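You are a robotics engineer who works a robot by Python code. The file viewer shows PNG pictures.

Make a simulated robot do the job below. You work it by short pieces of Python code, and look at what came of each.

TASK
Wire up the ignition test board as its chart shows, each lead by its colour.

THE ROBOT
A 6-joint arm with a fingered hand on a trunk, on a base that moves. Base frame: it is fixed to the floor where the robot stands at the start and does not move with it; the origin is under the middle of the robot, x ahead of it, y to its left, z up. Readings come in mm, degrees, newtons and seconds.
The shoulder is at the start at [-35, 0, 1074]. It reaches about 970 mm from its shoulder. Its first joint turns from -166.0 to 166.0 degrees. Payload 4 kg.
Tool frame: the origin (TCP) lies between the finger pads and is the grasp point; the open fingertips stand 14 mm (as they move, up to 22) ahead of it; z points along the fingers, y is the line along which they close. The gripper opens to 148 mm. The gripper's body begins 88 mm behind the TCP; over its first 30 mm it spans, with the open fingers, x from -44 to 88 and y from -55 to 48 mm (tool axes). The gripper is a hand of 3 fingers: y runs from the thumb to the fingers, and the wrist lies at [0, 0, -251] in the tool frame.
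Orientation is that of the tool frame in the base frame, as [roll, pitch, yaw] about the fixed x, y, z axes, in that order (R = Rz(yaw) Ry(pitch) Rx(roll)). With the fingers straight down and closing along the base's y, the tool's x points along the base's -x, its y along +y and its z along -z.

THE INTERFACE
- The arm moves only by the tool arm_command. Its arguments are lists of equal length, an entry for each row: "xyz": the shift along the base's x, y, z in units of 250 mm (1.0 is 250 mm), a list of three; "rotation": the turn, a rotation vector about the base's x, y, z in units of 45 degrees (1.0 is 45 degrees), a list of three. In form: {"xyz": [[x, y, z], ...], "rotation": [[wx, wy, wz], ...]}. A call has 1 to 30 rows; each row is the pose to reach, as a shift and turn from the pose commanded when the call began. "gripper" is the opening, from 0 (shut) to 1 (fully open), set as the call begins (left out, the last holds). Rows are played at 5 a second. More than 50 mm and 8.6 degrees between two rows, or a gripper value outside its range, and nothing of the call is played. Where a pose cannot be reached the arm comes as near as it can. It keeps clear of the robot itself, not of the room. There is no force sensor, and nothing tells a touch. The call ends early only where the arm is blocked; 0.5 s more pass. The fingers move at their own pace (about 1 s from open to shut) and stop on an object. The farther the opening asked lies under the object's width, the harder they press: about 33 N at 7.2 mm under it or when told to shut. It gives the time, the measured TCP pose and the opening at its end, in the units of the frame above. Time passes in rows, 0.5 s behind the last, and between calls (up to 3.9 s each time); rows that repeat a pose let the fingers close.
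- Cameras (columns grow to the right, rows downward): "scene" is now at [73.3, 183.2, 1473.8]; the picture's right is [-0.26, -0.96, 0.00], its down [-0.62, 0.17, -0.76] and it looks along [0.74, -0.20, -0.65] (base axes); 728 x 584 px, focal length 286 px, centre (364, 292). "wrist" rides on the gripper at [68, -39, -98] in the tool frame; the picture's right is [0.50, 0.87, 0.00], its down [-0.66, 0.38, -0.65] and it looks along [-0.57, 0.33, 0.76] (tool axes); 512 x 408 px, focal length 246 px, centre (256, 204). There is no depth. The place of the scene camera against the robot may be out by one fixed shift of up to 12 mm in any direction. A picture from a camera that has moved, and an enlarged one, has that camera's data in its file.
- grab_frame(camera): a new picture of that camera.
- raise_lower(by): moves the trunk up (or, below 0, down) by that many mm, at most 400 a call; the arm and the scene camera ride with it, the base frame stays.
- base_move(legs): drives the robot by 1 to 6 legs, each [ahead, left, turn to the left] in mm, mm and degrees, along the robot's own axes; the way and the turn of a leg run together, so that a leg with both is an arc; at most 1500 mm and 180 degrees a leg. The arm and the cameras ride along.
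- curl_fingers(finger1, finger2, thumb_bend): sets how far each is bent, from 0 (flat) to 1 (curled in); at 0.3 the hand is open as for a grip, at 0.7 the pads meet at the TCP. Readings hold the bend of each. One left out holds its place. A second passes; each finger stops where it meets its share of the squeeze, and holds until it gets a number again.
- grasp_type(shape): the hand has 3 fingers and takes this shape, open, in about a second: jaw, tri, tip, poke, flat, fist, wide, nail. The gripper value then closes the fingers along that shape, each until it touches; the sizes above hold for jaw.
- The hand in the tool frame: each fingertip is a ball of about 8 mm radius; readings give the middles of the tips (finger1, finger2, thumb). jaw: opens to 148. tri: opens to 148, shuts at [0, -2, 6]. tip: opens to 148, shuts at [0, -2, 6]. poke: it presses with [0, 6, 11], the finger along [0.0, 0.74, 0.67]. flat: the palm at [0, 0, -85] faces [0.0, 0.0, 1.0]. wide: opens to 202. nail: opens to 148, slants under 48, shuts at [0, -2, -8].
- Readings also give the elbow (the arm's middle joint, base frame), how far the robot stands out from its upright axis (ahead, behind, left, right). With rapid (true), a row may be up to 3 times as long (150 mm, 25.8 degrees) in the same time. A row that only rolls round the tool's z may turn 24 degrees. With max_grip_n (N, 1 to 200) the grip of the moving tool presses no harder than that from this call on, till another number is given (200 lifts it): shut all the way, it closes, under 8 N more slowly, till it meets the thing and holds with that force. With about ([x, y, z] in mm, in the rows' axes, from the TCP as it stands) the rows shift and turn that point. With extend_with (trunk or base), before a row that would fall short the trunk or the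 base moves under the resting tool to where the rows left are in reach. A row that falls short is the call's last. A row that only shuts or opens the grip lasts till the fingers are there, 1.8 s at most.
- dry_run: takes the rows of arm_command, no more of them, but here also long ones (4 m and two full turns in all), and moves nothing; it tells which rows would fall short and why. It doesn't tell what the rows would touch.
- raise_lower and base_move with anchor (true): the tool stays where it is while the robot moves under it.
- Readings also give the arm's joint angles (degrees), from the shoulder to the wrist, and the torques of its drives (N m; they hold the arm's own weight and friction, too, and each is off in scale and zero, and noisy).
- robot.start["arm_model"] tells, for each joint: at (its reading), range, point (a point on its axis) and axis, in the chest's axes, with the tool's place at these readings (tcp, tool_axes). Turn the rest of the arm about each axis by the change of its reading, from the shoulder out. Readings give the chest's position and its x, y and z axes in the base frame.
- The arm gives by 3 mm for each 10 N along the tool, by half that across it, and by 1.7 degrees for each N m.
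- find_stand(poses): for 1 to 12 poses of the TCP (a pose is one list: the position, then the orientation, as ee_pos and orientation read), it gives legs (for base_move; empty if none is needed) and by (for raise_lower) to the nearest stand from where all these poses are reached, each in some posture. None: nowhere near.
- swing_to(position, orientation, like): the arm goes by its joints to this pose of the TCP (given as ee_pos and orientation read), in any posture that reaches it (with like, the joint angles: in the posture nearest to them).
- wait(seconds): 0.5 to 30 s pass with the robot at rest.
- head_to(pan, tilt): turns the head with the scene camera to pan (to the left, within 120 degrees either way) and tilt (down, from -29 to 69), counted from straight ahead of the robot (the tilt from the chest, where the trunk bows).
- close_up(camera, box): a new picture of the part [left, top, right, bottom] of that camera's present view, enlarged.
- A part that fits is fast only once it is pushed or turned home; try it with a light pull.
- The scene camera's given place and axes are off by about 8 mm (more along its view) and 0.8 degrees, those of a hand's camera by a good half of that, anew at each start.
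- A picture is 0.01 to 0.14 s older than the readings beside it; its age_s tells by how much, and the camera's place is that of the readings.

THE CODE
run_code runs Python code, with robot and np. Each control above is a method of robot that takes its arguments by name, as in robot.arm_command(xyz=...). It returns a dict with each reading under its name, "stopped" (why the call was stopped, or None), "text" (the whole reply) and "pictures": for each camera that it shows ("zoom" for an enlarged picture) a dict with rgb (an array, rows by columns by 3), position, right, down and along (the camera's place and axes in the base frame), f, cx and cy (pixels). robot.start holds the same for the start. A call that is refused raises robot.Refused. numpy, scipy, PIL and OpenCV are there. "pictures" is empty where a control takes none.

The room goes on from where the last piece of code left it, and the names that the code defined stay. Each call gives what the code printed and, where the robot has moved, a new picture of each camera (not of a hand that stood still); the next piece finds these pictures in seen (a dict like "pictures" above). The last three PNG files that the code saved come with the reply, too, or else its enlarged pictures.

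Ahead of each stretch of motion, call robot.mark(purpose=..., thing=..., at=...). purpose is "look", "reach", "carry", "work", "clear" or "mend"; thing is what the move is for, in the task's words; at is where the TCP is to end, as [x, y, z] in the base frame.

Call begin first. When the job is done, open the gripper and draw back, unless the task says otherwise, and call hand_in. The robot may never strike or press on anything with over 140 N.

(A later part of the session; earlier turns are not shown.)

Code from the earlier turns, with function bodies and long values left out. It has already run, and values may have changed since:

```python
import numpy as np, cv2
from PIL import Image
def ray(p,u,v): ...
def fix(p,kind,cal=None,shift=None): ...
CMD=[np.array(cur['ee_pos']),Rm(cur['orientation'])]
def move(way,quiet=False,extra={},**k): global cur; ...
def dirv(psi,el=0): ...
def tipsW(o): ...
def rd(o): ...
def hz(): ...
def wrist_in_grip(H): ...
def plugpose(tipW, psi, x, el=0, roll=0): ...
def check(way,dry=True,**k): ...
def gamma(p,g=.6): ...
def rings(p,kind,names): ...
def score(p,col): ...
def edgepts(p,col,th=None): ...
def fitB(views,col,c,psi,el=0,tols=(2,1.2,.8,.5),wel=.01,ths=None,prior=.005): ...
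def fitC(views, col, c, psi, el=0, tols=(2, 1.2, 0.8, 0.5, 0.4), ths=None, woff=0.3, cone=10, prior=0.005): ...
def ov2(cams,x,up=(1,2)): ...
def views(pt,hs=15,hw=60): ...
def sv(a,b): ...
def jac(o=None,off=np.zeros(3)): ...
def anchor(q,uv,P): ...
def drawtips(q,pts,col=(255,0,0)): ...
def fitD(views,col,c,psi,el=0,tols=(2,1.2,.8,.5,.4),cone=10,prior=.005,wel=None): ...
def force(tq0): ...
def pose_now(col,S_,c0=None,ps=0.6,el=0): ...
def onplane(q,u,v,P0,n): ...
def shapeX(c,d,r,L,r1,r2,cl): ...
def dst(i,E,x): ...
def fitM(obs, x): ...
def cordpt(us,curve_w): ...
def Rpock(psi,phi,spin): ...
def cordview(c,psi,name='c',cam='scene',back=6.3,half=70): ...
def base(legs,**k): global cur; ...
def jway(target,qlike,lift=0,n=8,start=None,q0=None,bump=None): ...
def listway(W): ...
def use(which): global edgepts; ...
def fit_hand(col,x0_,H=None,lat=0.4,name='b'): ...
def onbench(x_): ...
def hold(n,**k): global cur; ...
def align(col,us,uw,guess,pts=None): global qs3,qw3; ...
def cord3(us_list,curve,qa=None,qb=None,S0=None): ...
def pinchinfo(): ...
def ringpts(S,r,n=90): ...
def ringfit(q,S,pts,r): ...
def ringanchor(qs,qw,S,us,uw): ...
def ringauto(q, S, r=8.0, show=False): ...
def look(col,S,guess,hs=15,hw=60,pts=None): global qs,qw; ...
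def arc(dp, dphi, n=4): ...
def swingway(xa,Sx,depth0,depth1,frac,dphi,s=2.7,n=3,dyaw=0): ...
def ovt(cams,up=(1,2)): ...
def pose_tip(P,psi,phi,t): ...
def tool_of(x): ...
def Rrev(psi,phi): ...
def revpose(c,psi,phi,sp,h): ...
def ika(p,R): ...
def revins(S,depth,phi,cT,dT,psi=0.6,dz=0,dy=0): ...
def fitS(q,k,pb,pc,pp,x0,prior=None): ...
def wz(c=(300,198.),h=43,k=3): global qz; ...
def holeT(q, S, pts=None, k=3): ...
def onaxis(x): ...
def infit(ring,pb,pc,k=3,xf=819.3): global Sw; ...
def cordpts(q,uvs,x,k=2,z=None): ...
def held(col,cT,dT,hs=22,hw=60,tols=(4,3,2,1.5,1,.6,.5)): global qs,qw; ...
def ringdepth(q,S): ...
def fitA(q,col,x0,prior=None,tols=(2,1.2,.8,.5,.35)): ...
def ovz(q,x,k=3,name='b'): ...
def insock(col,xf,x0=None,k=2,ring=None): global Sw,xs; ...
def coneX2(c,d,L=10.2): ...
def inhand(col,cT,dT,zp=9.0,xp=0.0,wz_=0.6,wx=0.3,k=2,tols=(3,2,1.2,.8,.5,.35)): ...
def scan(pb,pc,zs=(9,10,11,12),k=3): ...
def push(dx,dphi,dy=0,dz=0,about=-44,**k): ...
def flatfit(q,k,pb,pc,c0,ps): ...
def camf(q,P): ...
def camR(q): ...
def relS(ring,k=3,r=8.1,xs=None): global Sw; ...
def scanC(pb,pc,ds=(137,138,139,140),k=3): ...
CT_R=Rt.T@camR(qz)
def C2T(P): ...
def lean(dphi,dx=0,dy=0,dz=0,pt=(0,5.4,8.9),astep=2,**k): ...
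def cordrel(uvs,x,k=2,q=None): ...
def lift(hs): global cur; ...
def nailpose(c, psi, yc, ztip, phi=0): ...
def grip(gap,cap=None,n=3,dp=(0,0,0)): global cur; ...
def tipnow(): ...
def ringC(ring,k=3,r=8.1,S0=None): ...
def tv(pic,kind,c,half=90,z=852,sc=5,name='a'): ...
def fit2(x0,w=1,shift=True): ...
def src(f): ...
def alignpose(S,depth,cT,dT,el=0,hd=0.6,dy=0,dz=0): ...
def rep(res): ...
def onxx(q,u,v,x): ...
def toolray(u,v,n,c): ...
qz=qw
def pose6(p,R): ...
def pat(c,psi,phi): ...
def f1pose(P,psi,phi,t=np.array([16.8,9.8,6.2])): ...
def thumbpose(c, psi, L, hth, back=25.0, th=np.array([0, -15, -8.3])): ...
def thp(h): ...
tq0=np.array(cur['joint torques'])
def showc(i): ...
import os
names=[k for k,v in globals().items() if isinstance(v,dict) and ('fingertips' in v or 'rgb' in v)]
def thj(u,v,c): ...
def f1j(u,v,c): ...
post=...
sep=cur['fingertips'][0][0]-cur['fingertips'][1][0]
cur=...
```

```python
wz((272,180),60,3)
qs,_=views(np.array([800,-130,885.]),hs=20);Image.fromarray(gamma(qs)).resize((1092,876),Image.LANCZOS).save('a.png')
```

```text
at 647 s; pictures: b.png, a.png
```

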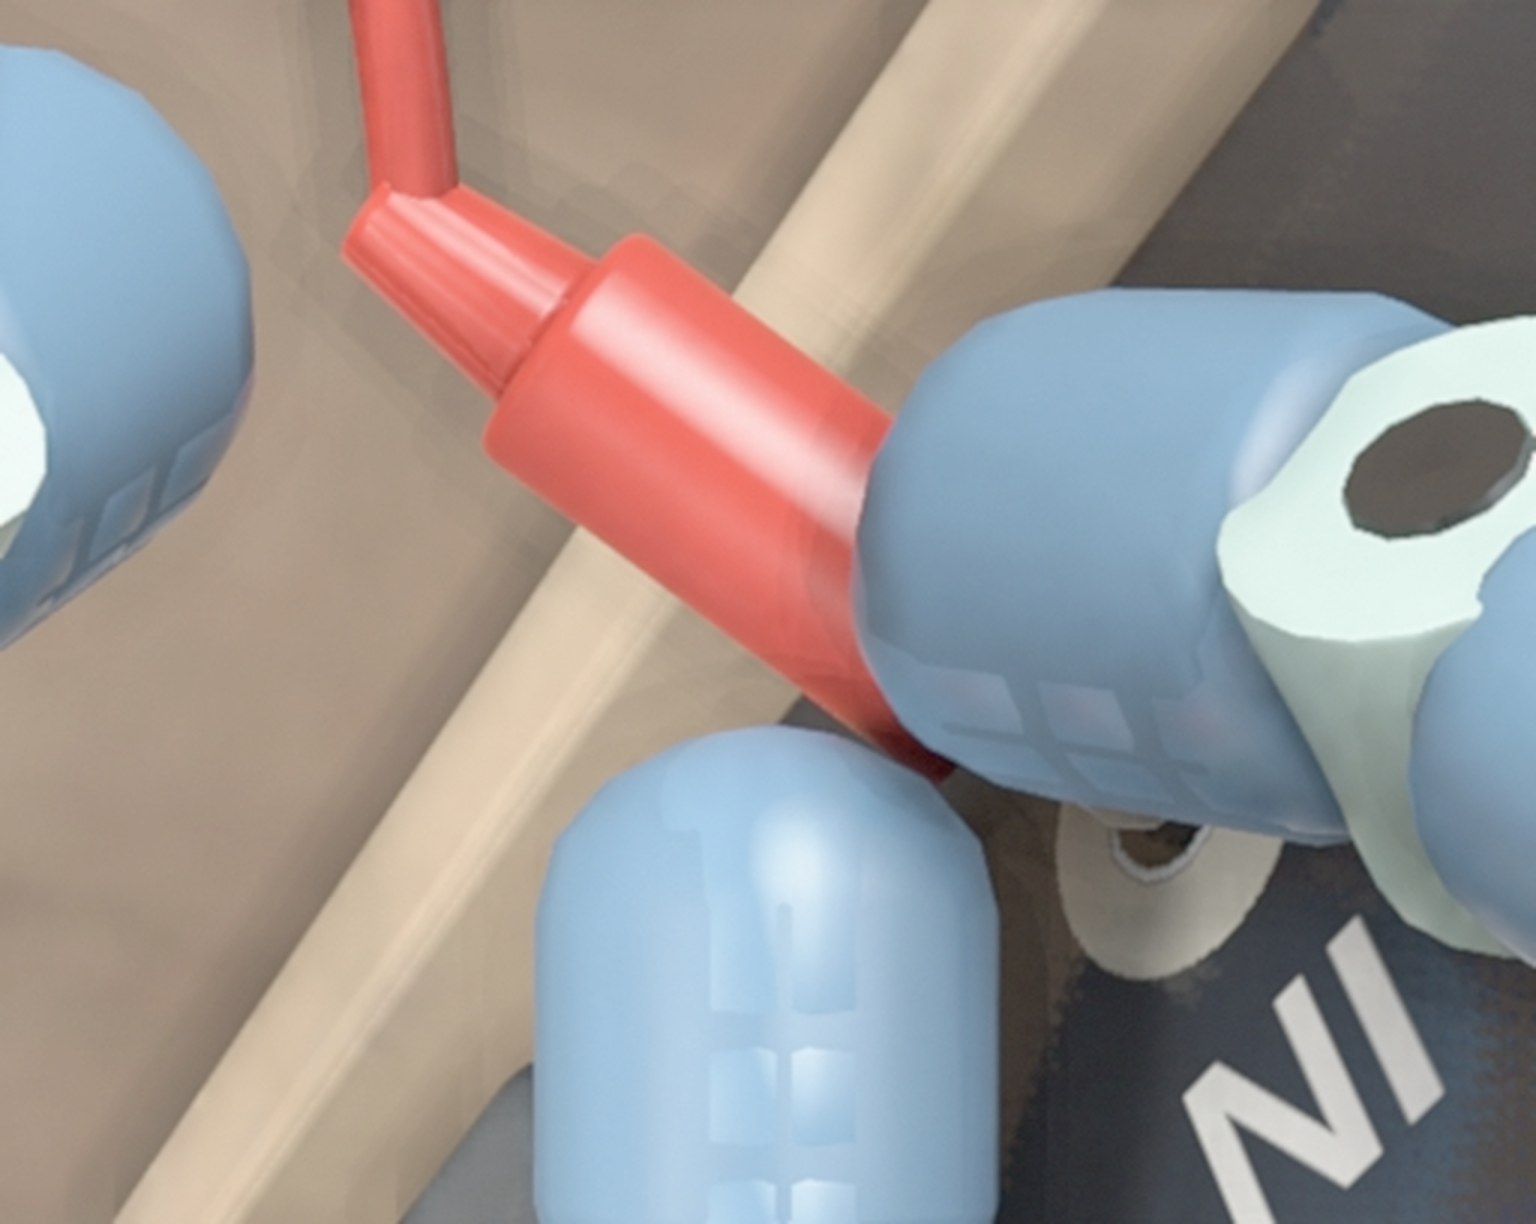

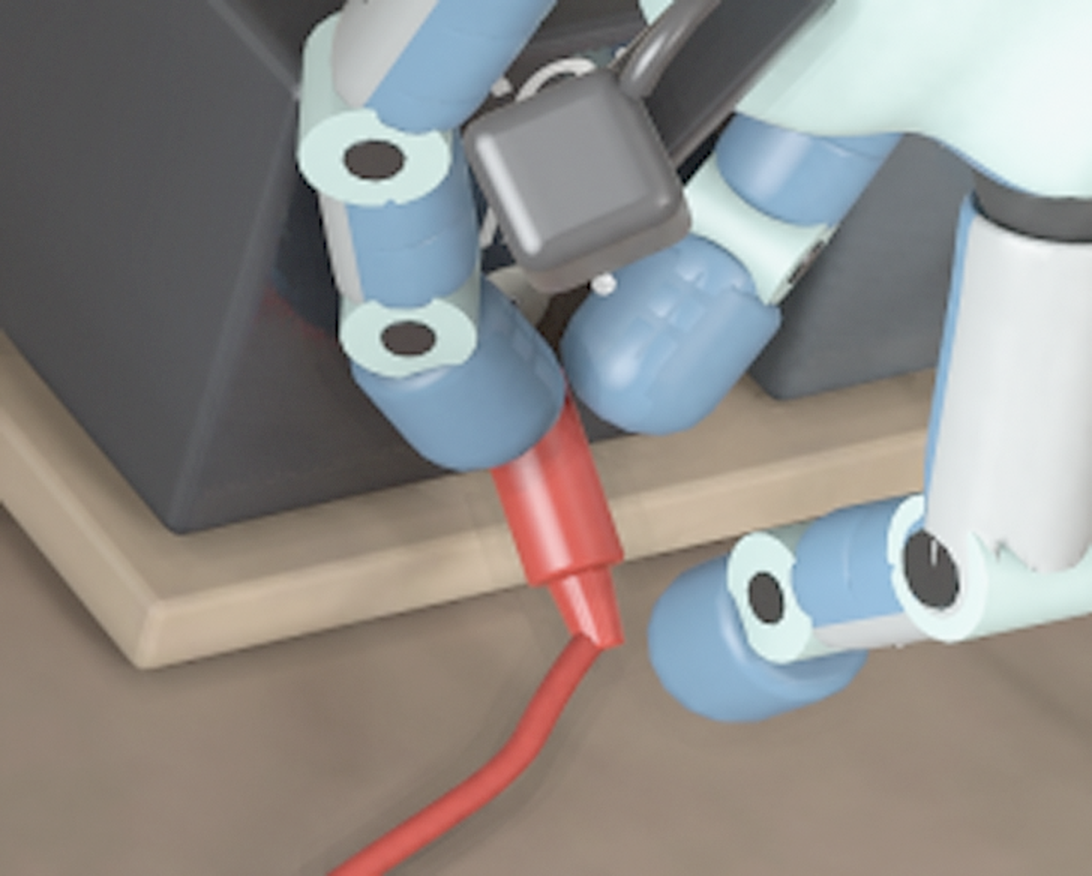

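```python
ring=[(1061,815),(1056,850),(1062,905),(1088,952),(1120,974),(1150,979),(1190,968),(1230,935),(1262,888),(1278,852)]
Sf,S1=ringC(ring)
pb=[(600,259),(620,239),(642,234),(670,250),(735,297),(810,354),(880,405),(495,403),(483,437),(490,459),(530,489),(600,539),(700,610),(800,683),(870,735),(948,777)]
pc=[(470,187),(520,217),(580,252),(378,190),(355,218),(341,250),(380,288),(440,343),(485,386)]
x0=np.r_[798,-130,884,0,20]
res=scanC(pb,pc,ds=(141,142,143,144,145));rep(res);print('S tool',C2T(Sf),C2T(S1))
def pS(x,k=3.): 
    t=x[:3]+22.2*dirv(x[3],x[4])-Sf;return [k*t[1],k*(t[2]+0.5)]
x,fu=fitS(qz,3,pb,pc,[],x0,prior=pS);print('tip on axis',x,np.sqrt((fu**2).mean()),C2T(x[:3]),x[:3]+22.2*dirv(x[3],x[4])-Sf);rep([x])
print(CMD[0],cur['ee_pos'],tipsW(cur))
```

```text
ring free [ 818.1  -130.71  892.09] 0.41 cam [ 27.86  -5.15 144.45] | on old depth [ 818.18 -130.81  892.04] cam [ 27.86  -5.1  144.57]
None [ 2.23 37.42] 0.081 cam [ 10.2  -18.59 142.55] tool [ 2.16  0.13 20.66] cone end [  1.17 -20.91  30.38] tip-S [-1.13  1.82  2.2 ]
141 [ 3.56 38.96] 0.098 cam [ 10.23 -18.34 141.06] tool [ 2.85 -0.24 19.37] cone end [  1.47 -20.98  29.66] tip-S [-2.15  2.92  3.85]
142 [ 2.67 37.94] 0.083 cam [ 10.21 -18.5  142.02] tool [ 2.4  0.  20.2] cone end [  1.28 -20.94  30.11] tip-S [-1.48  2.2   2.78]
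143 [ 1.86 36.9 ] 0.082 cam [ 10.2  -18.66 142.98] tool [ 1.97  0.24 21.03] cone end [  1.09 -20.89  30.56] tip-S [-0.81  1.51  1.7 ]
144 [ 1.13 35.9 ] 0.102 cam [ 10.18 -18.82 143.92] tool [ 1.53  0.48 21.86] cone end [  0.89 -20.83  31.01] tip-S [-0.18  0.85  0.64]
145 [ 0.43 35.  ] 0.135 cam [ 10.16 -18.99 144.87] tool [ 1.1   0.7  22.68] cone end [  0.67 -20.75  31.5 ] tip-S [ 0.42  0.19 -0.4 ]
[ 799.17 -129.56  880.42] yaw 2.7 pitch down -24.8
[ 798.54 -128.85  881.6 ] yaw 3.8 pitch down -26.3
[ 798.94 -129.31  880.84] yaw 3.1 pitch down -25.3
[ 799.35 -129.76  880.08] yaw 2.4 pitch down -24.2
[ 799.76 -130.2   879.33] yaw 1.7 pitch down -23.2
[ 800.15 -130.65  878.58] yaw 1.1 pitch down -22.3
S tool [ 1.3  21.18 13.44] [ 1.2  21.25 13.5 ]
tip on axis [ 799.81 -130.37  879.22   -0.94   33.79] 0.13307652419148394 [ 1.37  0.51 21.97] [ 0.15  0.04 -0.52]
[ 799.81 -130.37  879.22] yaw -0.1 pitch down -21.1
[ 797.79 -130.2   898.77] [795.2, -133.5, 899.7] [[ 801.88 -123.32  894.89]
 [ 801.1  -143.61  894.52]
 [ 762.96 -132.56  886.75]]
at 647 s; pictures: none, as the robot has not moved
```

```python
xp=(res[4]+x)/2;print(xp)
fw=fix(robot.grab_frame(camera='wrist')['pictures']['wrist'],'wrist')
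def tri2(a,b):
    (o1,d1),(o2,d2)=a,b;s=np.linalg.lstsq(np.c_[d1,-d2],o2-o1,rcond=None)[0];return o1+s[0]*d1,o2+s[1]*d2
ce=tri2(ray(qz,372/3,212/3),ray(qs,605/1.5,641/1.5));print('cone end',ce)
kk=tri2(ray(fw,240.5,108),ray(qs,520/1.5,760/1.5));print('kink',kk)
cT0=C2T(xp[:3]);Pw=CMD[0]+CMD[1]@cT0;dW=CMD[1]@CT_R@(camR(qz).T@dirv(xp[3],xp[4]));print(Pw,dW)
offW=Pw-xp[:3];print('off',offW)
E=Pw-23.2*dW;K=kk[0]+offW+(xp[:3]-23.2*dirv(xp[3],xp[4])-ce[0]);print(E,K,(K-E))
def segd(P,A,B):
    t=np.clip((P-A)@(B-A)/((B-A)@(B-A)),0,1);return np.linalg.norm(P-A-t*(B-A))
Rg=Rrev(1.2,30.5);pg=Pw-Rg@np.array([1.4,12.0,5.8]);n_=-Rg[:,2]
th_=np.array([1.4,-24.5,5.8]);ff=[np.array([21,11.3,6.2]),np.array([-18.5,11.3,6.2])]
for h in (16,12,8,4,0):
    p=pg+h*n_;T=p+Rg@th_
    print(h,p,'thumb h',(T[2]-offW[2]-851).round(1),'to cord',segd(T,E,K).round(1),'to cone',segd(T,E,Pw).round(1),'f',[segd(p+Rg@f,E,Pw+13*dW).round(1) for f in ff])
print(CMD[0])
```

```text
[ 799.78 -130.29  879.28    0.09   34.85]
cone end (array([ 780.29, -130.29,  866.99]), array([ 779.82, -130.9 ,  867.11]))
kink (array([ 770.77, -110.88,  861.1 ]), array([ 768.68, -113.08,  861.18]))
[ 803.07 -128.82  877.49] [0.82 0.   0.57]
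off [ 3.29  1.47 -1.79]
[ 784.02 -128.9   864.26] [ 774.51 -109.44  858.35] [-9.51 19.46 -5.91]
16 [ 781.7  -130.67  890.18] thumb h 23.5 to cord 21.4 to cone 22.2 f [np.float64(25.1), np.float64(25.3)]
12 [ 783.73 -130.63  886.74] thumb h 20.1 to cord 18.2 to cone 19.2 f [np.float64(22.8), np.float64(23.0)]
8 [ 785.76 -130.58  883.29] thumb h 16.6 to cord 15.4 to cone 16.5 f [np.float64(21.0), np.float64(21.3)]
4 [ 787.79 -130.54  879.84] thumb h 13.2 to cord 13.2 to cone 14.5 f [np.float64(19.9), np.float64(20.2)]
0 [ 789.82 -130.5   876.4 ] thumb h 9.8 to cord 12.0 to cone 13.5 f [np.float64(19.6), np.float64(19.9)]
[ 797.79 -130.2   898.77]
at 647 s; pictures: none, as the robot has not moved
```

```python
Rg=Rrev(1.2,27.5);pg=Pw-Rg@np.array([1.4,12.0,5.3]);n_=-Rg[:,2]
robot.mark(purpose='mend',thing='red lead, first plug: take it again at its axis',at=[float(a) for a in pg])
o=move([(CMD[0]+[-9,-0.1,-1.5],Rrev(0.3,19))],step=4,astep=3,quiet=True)
cur=robot.curl_fingers(finger1=0.636,finger2=0.636,thumb_bend=0.612);rd(cur)
o=move([(pg+9*n_,Rg)],step=4,astep=3);tq0=np.array(cur['joint torques']);rd(cur)
wz((284,184),57,3)
```

```text
648.8 [0.63, 0.63, 0.61] [[17.9, 9.9, 6.1], [-18.1, 9.8, 6.0], [-0.9, -25.2, 6.4]]
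t 650.2 pos [783.4, -131.2, 884.4] err [-2.46 -0.62 -0.23] aerr [ 0.1  0.1 -0.3] 
 q [34.8, 41.5, 0.0, 78.1, 37.8, 34.7, -62.0] tips [[17.9, 9.9, 6.1], [-18.1, 11.2, 6.2], [-0.9, -25.2, 6.4]] [0.63, 0.63, 0.61] base [200.5, 203.5, 0.4] chest [134.5, 203.7, 1078.3]
650.2 [0.63, 0.63, 0.61] [[17.9, 9.9, 6.1], [-18.1, 11.2, 6.2], [-0.9, -25.2, 6.4]]
at 650 s; pictures: scene, wrist, b.png
```

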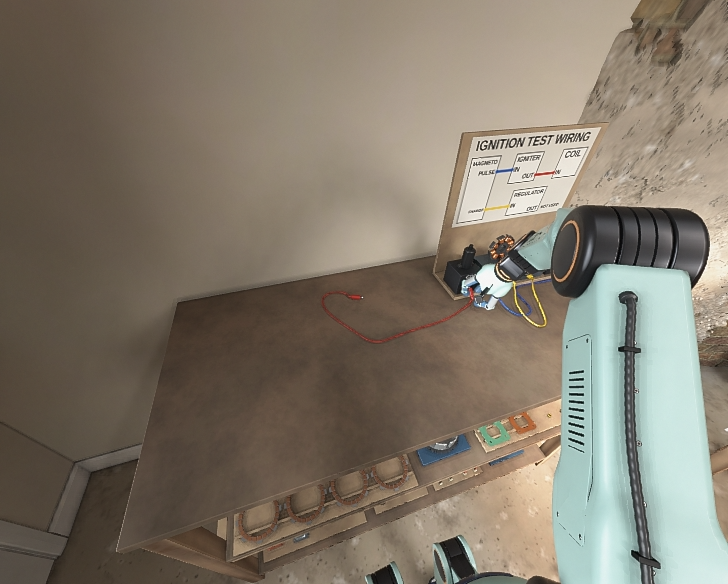

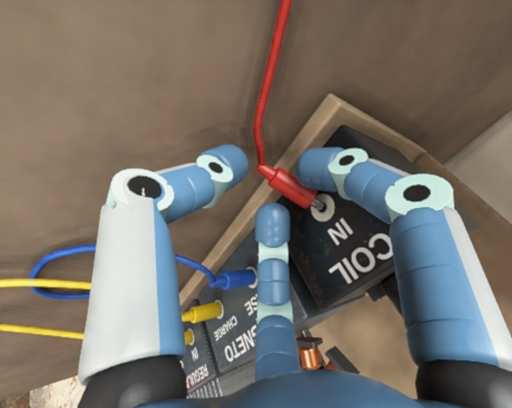

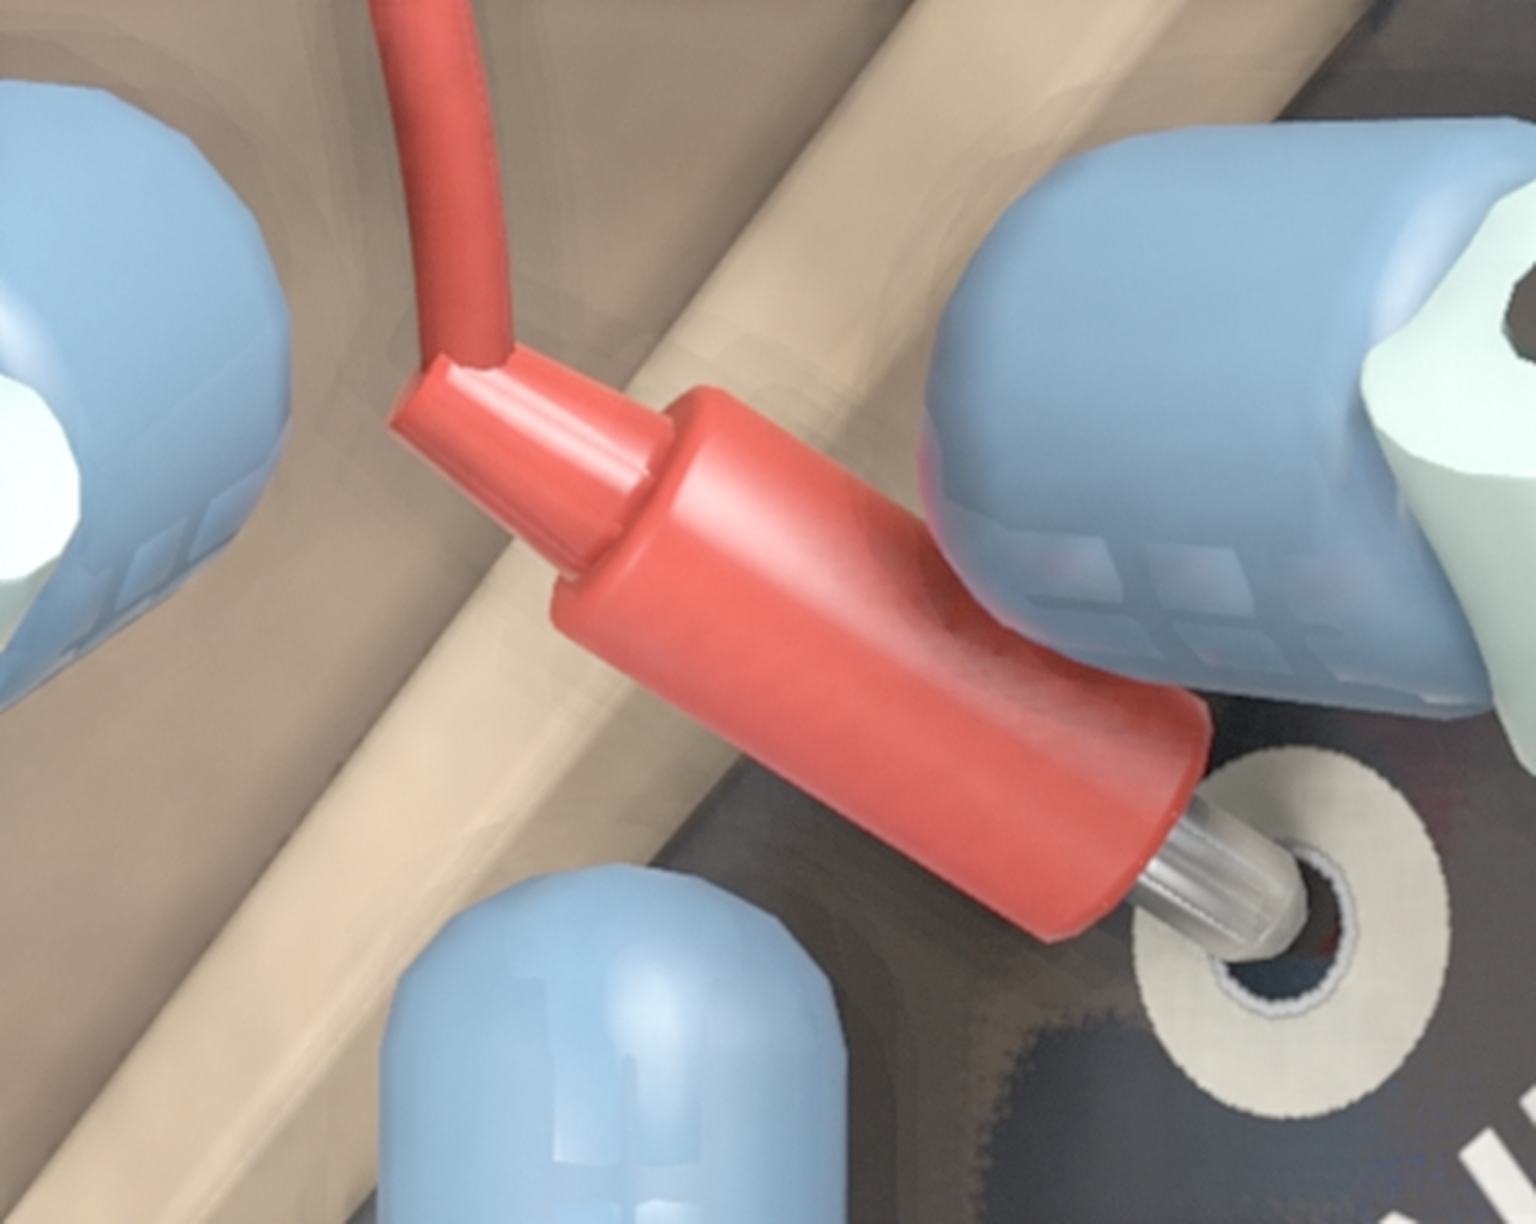

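```python
ring=[(1133,930),(1140,990),(1165,1050),(1210,1097),(1280,1119),(1345,1107),(1405,1060),(1438,1000),(1450,930),(1440,865),(1410,803),(1365,760),(1310,745),(1255,755),(1215,778)]
Sf,S1=ringC(ring)
pb=[(668,408),(692,387),(716,387),(760,414),(840,463),(915,512),(1185,691),(1208,706),(1212,740),(1200,782),(1165,840),(1125,895),(1085,930),(1052,942),(1020,925),(940,875),(840,812),(740,750),(640,686),(556,627),(552,598)]
pc=[(520,344),(580,373),(650,406),(432,360),(408,388),(387,424),(430,464),(490,516),(550,566)]
pp=[(1205,798),(1250,824),(1290,850),(1307,885),(1300,925),(1272,957),(1230,961),(1180,934),(1140,908)]
x0=xp.copy();res=[]
for zz in (None,141,142,143,144,145):
    x,fu=fitS(qz,3,pb,pc,pp if zz is None else [],x0,prior=None if zz is None else (lambda x:[camf(qz,x[:3])[2]-zz]));res.append(x);d=dirv(x[3],x[4])
    print(zz,x.round(1),np.sqrt((fu**2).mean()).round(3),'cam',camf(qz,x[:3]),'tool',C2T(x[:3]),'tip-S',x[:3]+22.2*d-Sf,x[:3]+22.2*d-S1)
x,fu=fitS(qz,3,pb,pc,[],x0);print(x,np.sqrt((fu**2).mean()).round(3),camf(qz,x[:3]),C2T(x[:3]))
rep(res+[x]);print('S tool',C2T(Sf),'CMD frame',CMD[0]+CMD[1]@C2T(Sf))
```

```text
ring free [ 815.84 -129.63  892.83] 0.71 cam [ 38.88   2.22 144.24] | on old depth [ 817.99 -130.66  891.83] cam [ 39.59   2.26 146.72]
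None [ 799.2 -129.7  878.9    1.9   40.8] 0.316 cam [ 20.77  -9.15 140.8 ] tool [ 2.36 12.33 13.24] tip-S [0.16 0.46 0.63] [-1.99  1.49  1.63]
141 [ 799.3 -129.8  878.8    3.7   43.4] 0.094 cam [ 20.77  -9.16 140.98] tool [ 2.27 12.39 13.39] tip-S [-0.41  0.88  1.27] [-2.56  1.9   2.26]
142 [ 800.  -130.2  878.4    2.9   42.3] 0.123 cam [ 20.89  -9.22 141.82] tool [ 1.89 12.75 14.06] tip-S [0.53 0.28 0.52] [-1.62  1.31  1.51]
143 [ 800.6 -130.5  878.     2.6   41.9] 0.181 cam [ 21.    -9.28 142.64] tool [ 1.52 13.08 14.72] tip-S [ 1.24 -0.16 -0.02] [-0.91  0.87  0.97]
144 [ 801.2 -130.9  877.5    2.4   41.7] 0.248 cam [ 21.1   -9.34 143.46] tool [ 1.15 13.42 15.39] tip-S [ 1.91 -0.56 -0.52] [-0.24  0.46  0.47]
145 [ 801.8 -131.2  877.1    2.3   41.6] 0.319 cam [ 21.21  -9.4  144.29] tool [ 0.78 13.75 16.05] tip-S [ 2.55 -0.95 -1.  ] [ 0.4   0.07 -0.  ]
[ 799.23 -129.74  878.91    3.99   43.78] 0.095 [ 20.75  -9.16 140.83] [ 2.33 12.32 13.27]
[ 799.22 -129.72  878.94] yaw 0.8 pitch down -13.5
[ 799.34 -129.81  878.83] yaw 2.2 pitch down -16.1
[ 799.97 -130.17  878.4 ] yaw 1.6 pitch down -15.0
[ 800.58 -130.53  877.96] yaw 1.3 pitch down -14.6
[ 801.19 -130.89  877.53] yaw 1.2 pitch down -14.4
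[ 801.8  -131.25  877.09] yaw 1.1 pitch down -14.2
[ 799.23 -129.74  878.91] yaw 2.4 pitch down -16.4
S tool [ 2.2  33.47  8.54] CMD frame [ 819.44 -127.68  892.51]
at 650 s; pictures: none, as the robot has not moved
```

```python
xp=(res[1]+res[2])/2
Pw=CMD[0]+CMD[1]@C2T(xp[:3]);print(Pw)
Rg=Rrev(1.8,44);pg=Pw-Rg@np.array([1.4,12.0,5.8]);n_=-Rg[:,2]
w=[(pg+9*n_,Rg)]
check(w+[(pg,Rg)],step=4,astep=4)
robot.mark(purpose='mend',thing='red lead, first plug: take it again at its axis',at=[float(a) for a in pg])
print(pg+9*n_,CMD[0])
```

```text
[ 803.29 -128.14  878.26]
8 rows; first 8 : every row is in reach
q min [  35.   40.   80.   42.   29. -111.    0.] max [ 38.  42.  91.  86.  33. -67.   0.] end [  37.   42.   89.   86.   30. -111.    0.] maxstep 12.438509304264102
[ 784.43 -130.13  880.57] [ 785.86 -130.58  884.63]
at 650 s; pictures: scene, wrist
```

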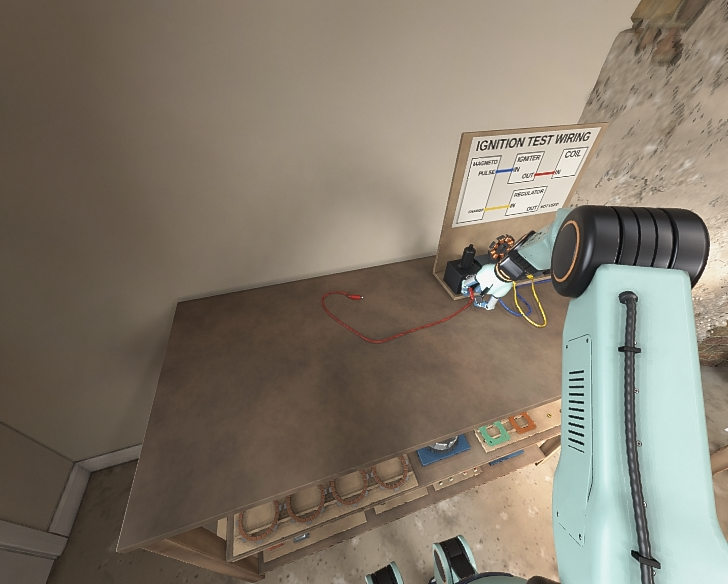

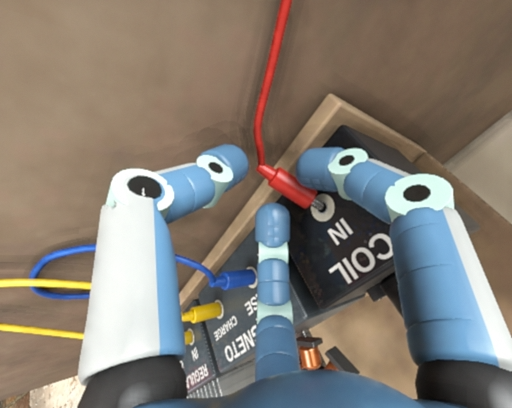

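```python
o=move(w,step=4,astep=3.3,extra={'gripper':14/148},quiet=True);rd(cur)
cur=robot.curl_fingers(finger1=0.636,finger2=0.636);rd(cur);tq0=np.array(cur['joint torques']);print(cur['ee_pos'],tipsW(cur)[:,2]-851)
wz((288,184),57,3)
```

```text
652.0 [0.72, 0.72, 0.59] [[12.8, 7.0, -8.2], [-12.8, 8.9, -7.6], [-0.5, -15.7, -8.1]]
653.2 [0.63, 0.63, 0.57] [[18.5, 11.2, 5.9], [-18.1, 9.9, 6.3], [0.0, -15.4, -8.3]]
[782.2, -132.6, 880.3] [32.87 31.61 24.57]
at 653 s; pictures: scene, wrist, b.png
```

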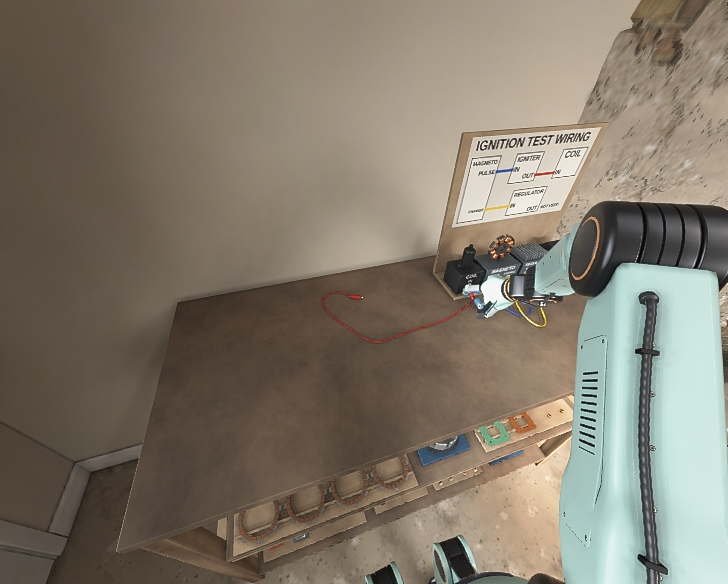

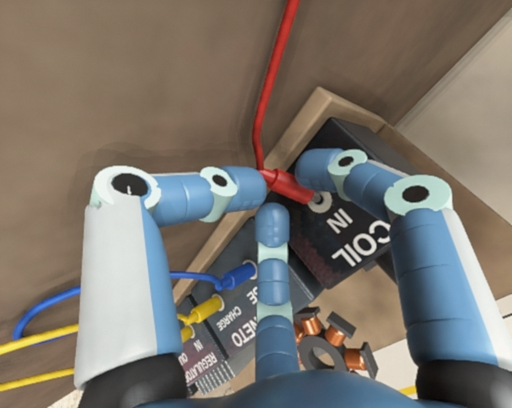

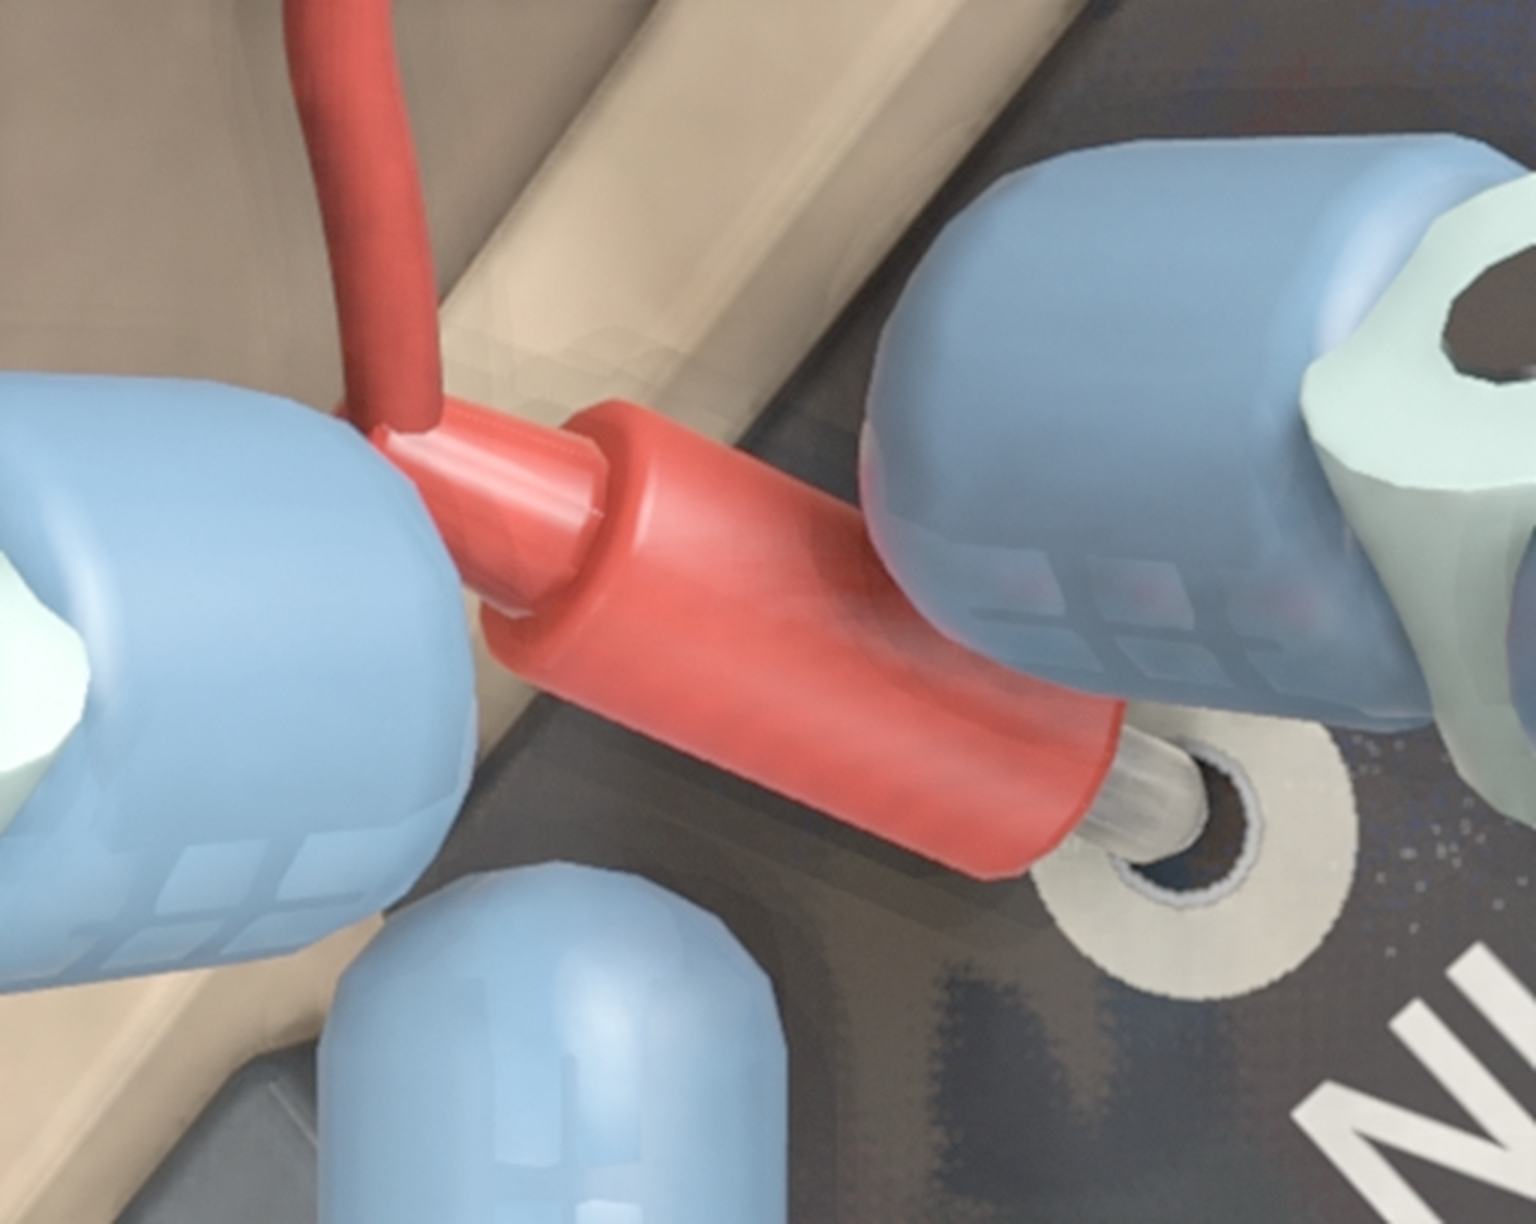

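```python
ring=[(1035,880),(1060,925),(1100,965),(1150,993),(1200,1001),(1260,990),(1310,953),(1343,898),(1358,830),(1348,770),(1330,735)]
Sf,S1=ringC(ring)
pb=[(565,424),(592,406),(622,400),(660,414),(735,449),(800,481),(855,509),(1124,712),(1117,748),(1097,795),(1065,840),(1030,869),(993,879),(965,873),(880,837),(780,793),(680,748),(580,704),(510,671),(486,645),(481,615)]
pc=[(450,396),(500,411),(555,428)]
pp=[(1135,728),(1175,748),(1200,772),(1208,805),(1192,842),(1150,863),(1115,856),(1085,841)]
x0=xp.copy();res=[]
for zz in (None,141,142,143,144,145):
    x,fu=fitS(qz,3,pb,pc,pp if zz is None else [],x0,prior=None if zz is None else (lambda x:[camf(qz,x[:3])[2]-zz]));res.append(x);d=dirv(x[3],x[4])
    print(zz,x.round(1),np.sqrt((fu**2).mean()).round(3),'cam',camf(qz,x[:3]),'tool',C2T(x[:3]),'tip-S',x[:3]+22.2*d-Sf,x[:3]+22.2*d-S1)
x,fu=fitS(qz,3,pb,pc,[],x0);print(x,np.sqrt((fu**2).mean()).round(3),camf(qz,x[:3]),C2T(x[:3]))
rep(res+[x]);print('S tool',C2T(Sf),'CMD frame',CMD[0]+CMD[1]@C2T(Sf))
```

```text
ring free [ 816.79 -130.76  892.78] 0.49 cam [ 38.63  -2.57 151.27] | on old depth [ 817.86 -131.23  892.63] cam [ 38.95  -2.54 152.41]
None [ 798.7 -130.2  879.4    0.9   39.4] 0.269 cam [ 19.9  -10.01 141.13] tool [ 2.29 11.36 14.05] tip-S [-0.97  0.83  0.67] [-2.04  1.3   0.82]
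141 [ 798.6 -130.2  879.4   -0.5   37.7] 0.048 cam [ 19.9   -9.96 141.01] tool [ 2.33 11.34 13.93] tip-S [-0.67  0.44  0.24] [-1.74  0.91  0.39]
142 [ 799.4 -130.6  879.1    0.7   39.5] 0.048 cam [ 20.01 -10.05 141.99] tool [ 1.89 11.72 14.72] tip-S [-0.26  0.38  0.47] [-1.34  0.85  0.62]
143 [ 800.2 -131.   878.8    2.    41.3] 0.064 cam [ 20.12 -10.13 142.96] tool [ 1.45 12.1  15.52] tip-S [0.1  0.34 0.72] [-0.97  0.82  0.87]
144 [ 801.1 -131.4  878.5    3.6   43.4] 0.091 cam [ 20.24 -10.21 143.93] tool [ 1.02 12.49 16.31] tip-S [0.37 0.36 1.01] [-0.7   0.83  1.16]
145 [ 801.9 -131.8  878.2    5.1   45.3] 0.124 cam [ 20.36 -10.29 144.89] tool [ 0.59 12.87 17.08] tip-S [0.66 0.33 1.25] [-0.42  0.8   1.4 ]
[ 798.96 -130.37  879.3    -0.01   38.48] 0.047 [ 19.96 -10.   141.48] [ 2.11 11.52 14.31]
[ 798.66 -130.2   879.38] yaw -0.5 pitch down 4.7
[ 798.56 -130.17  879.45] yaw -1.6 pitch down 6.3
[ 799.39 -130.58  879.14] yaw -0.7 pitch down 4.5
[ 800.23 -130.99  878.84] yaw 0.3 pitch down 2.7
[ 801.07 -131.4   878.53] yaw 1.5 pitch down 0.6
[ 801.9  -131.81  878.25] yaw 2.5 pitch down -1.4
[ 798.96 -130.37  879.3 ] yaw -1.2 pitch down 5.5
S tool [ 1.24 33.7  17.  ] CMD frame [ 820.42 -127.75  891.76]
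at 653 s; pictures: none, as the robot has not moved
```

```python
p=CMD[0]+CMD[1]@np.array([0.6,0,8.4])
o=move([(p,CMD[1])],step=2.8);print('F',force(tq0),tipsW(cur)[:,2]-851);rd(cur)
wz((294,194),54,3)
```

```text
t 654.2 pos [785.8, -131.0, 874.9] err [-4.45 -1.65  0.37] aerr [ 0.1  0.  -0.3] 
 q [37.6, 41.3, 0.0, 90.0, 86.4, 30.4, -111.5] tips [[18.5, 11.2, 5.9], [-18.1, 9.9, 6.3], [0.0, -15.4, -8.3]] [0.63, 0.63, 0.57] base [200.5, 203.5, 0.4] chest [134.5, 203.8, 1078.3]
F [ 0.3  0.2 -0.2] [27.47 26.21 19.17]
654.2 [0.63, 0.63, 0.57] [[18.5, 11.2, 5.9], [-18.1, 9.9, 6.3], [0.0, -15.4, -8.3]]
at 654 s; pictures: scene, wrist, b.png
```

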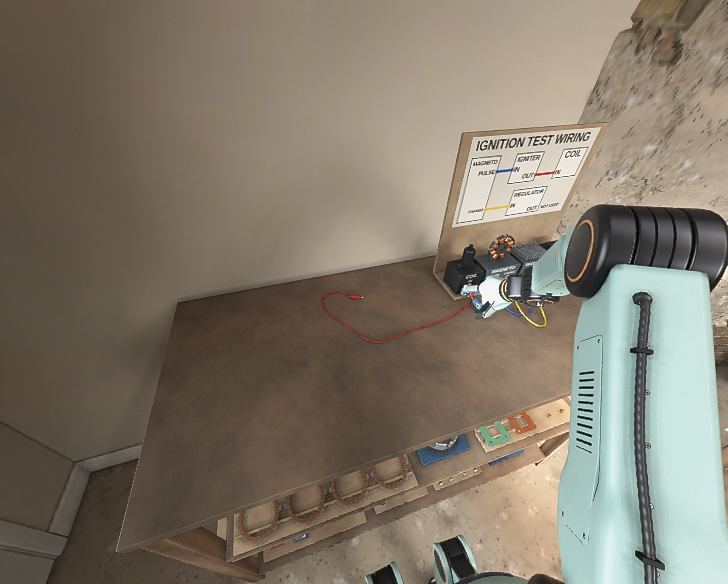

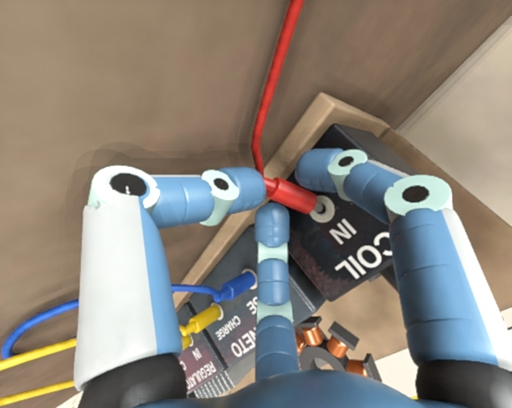

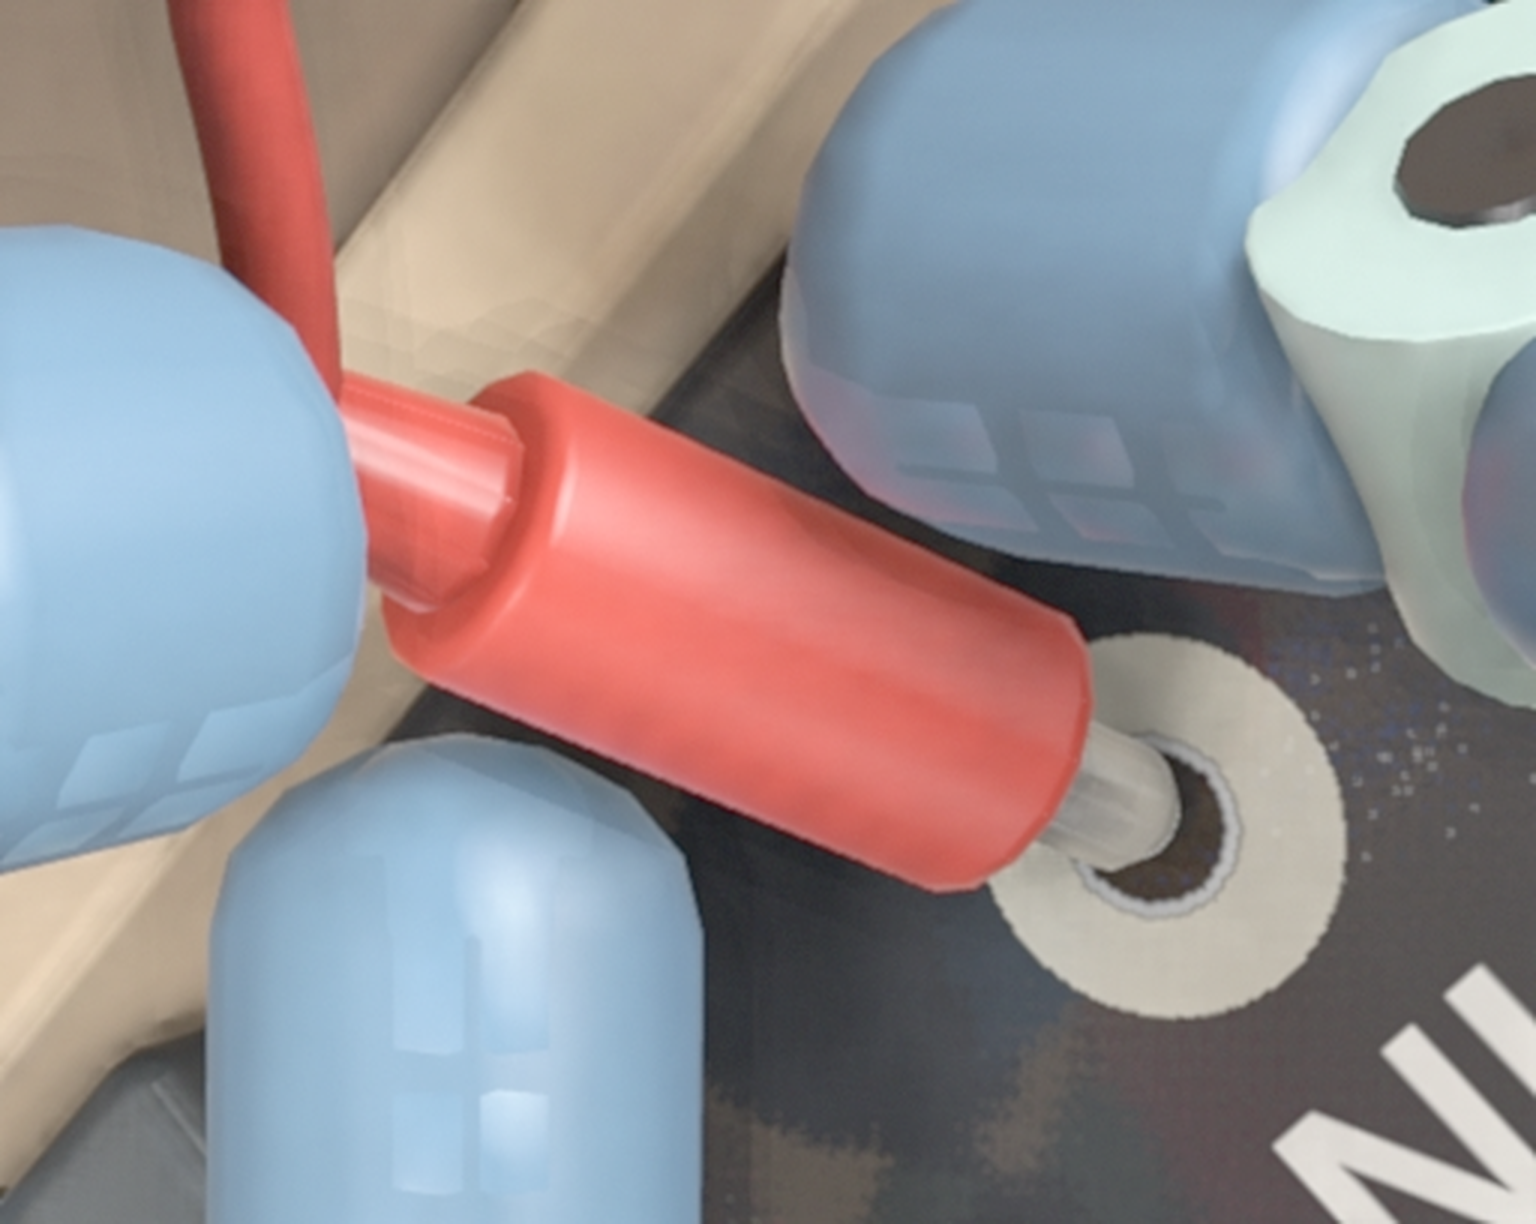

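```python
ring=[(992,890),(1015,935),(1055,980),(1110,1010),(1175,1020),(1240,1008),(1295,967),(1332,905),(1346,835),(1336,765),(1302,700),(1250,655),(1185,634),(1130,633)]
Sf,S1=ringC(ring)
pb=[(473,399),(500,379),(535,371),(570,384),(650,419),(760,470),(880,526),(1000,582),(1068,615),(1087,650),(1092,710),(1078,768),(1050,818),(1020,858),(980,885),(940,891),(860,862),(760,819),(640,768),(520,717),(430,678),(395,652),(383,610)]
pc=[(350,374),(410,389),(460,403)]
pp=[(1100,723),(1140,740),(1170,768),(1181,805),(1165,845),(1115,871),(1075,860),(1045,846)]
x0=xp.copy();res=[]
for zz in (None,134,135,136,137):
    x,fu=fitS(qz,3,pb,pc,pp if zz is None else [],x0,prior=None if zz is None else (lambda x:[camf(qz,x[:3])[2]-zz]));res.append(x);d=dirv(x[3],x[4])
    print(zz,x.round(1),np.sqrt((fu**2).mean()).round(3),'cam',camf(qz,x[:3]),'tool',C2T(x[:3]),'tip-S',x[:3]+22.2*d-Sf)
x,fu=fitS(qz,3,pb,pc,[],x0);print(x,np.sqrt((fu**2).mean()).round(3),camf(qz,x[:3]),C2T(x[:3]))
rep(res+[x]);print('S tool',C2T(Sf),'CMD frame',CMD[0]+CMD[1]@C2T(Sf))
```

```text
ring free [ 815.31 -130.08  892.57] 1.04 cam [ 37.8    2.88 143.12] | on old depth [ 817.8  -131.15  892.28] cam [ 38.58   2.98 145.73]
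None [ 799.2 -130.4  879.     0.8   39. ] 0.269 cam [ 19.76  -4.46 135.08] tool [ 2.   11.41  5.84] tip-S [ 1.15 -0.06  0.39]
134 [ 798.3 -129.9  879.3   -1.1   36.3] 0.079 cam [ 19.67  -4.41 134.03] tool [ 2.51 11.01  5.01] tip-S [ 0.91 -0.17 -0.14]
135 [ 799.2 -130.3  879.     0.    37.9] 0.067 cam [ 19.78  -4.45 135.01] tool [ 2.05 11.4   5.79] tip-S [ 1.37 -0.25  0.08]
136 [ 800.  -130.8  878.7    1.2   39.5] 0.068 cam [ 19.89  -4.5  135.98] tool [ 1.59 11.81  6.56] tip-S [ 1.83 -0.33  0.28]
137 [ 800.8 -131.2  878.5    2.6   41.3] 0.082 cam [ 20.01  -4.55 136.96] tool [ 1.14 12.21  7.33] tip-S [ 2.21 -0.36  0.53]
[ 799.51 -130.51  878.9     0.44   38.5 ] 0.067 [ 19.82  -4.47 135.41] [ 1.86 11.57  6.1 ]
[ 799.21 -130.38  878.98] yaw -0.6 pitch down 5.0
[ 798.33 -129.89  879.3 ] yaw -2.2 pitch down 7.7
[ 799.17 -130.33  879.01] yaw -1.2 pitch down 6.1
[ 800.   -130.76  878.74] yaw -0.3 pitch down 4.5
[ 800.84 -131.2   878.46] yaw 0.8 pitch down 2.8
[ 799.51 -130.51  878.9 ] yaw -0.9 pitch down 5.5
S tool [ 1.85 32.43  7.26] CMD frame [ 818.55 -126.6   891.84]
at 654 s; pictures: none, as the robot has not moved
```

```python
cur=robot.curl_fingers(finger1=0.686,finger2=0.686);rd(cur);print('F',force(tq0),cur['ee_pos'])
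wz((294,194),54,3)
```

```text
655.4 [0.67, 0.67, 0.57] [[10.3, 5.2, 7.0], [-12.2, 5.2, 6.8], [0.0, -15.4, -8.3]]
F [ 0.3  0.1 -0.2] [785.8, -131.0, 875.2]
at 656 s; pictures: scene, wrist, b.png
```

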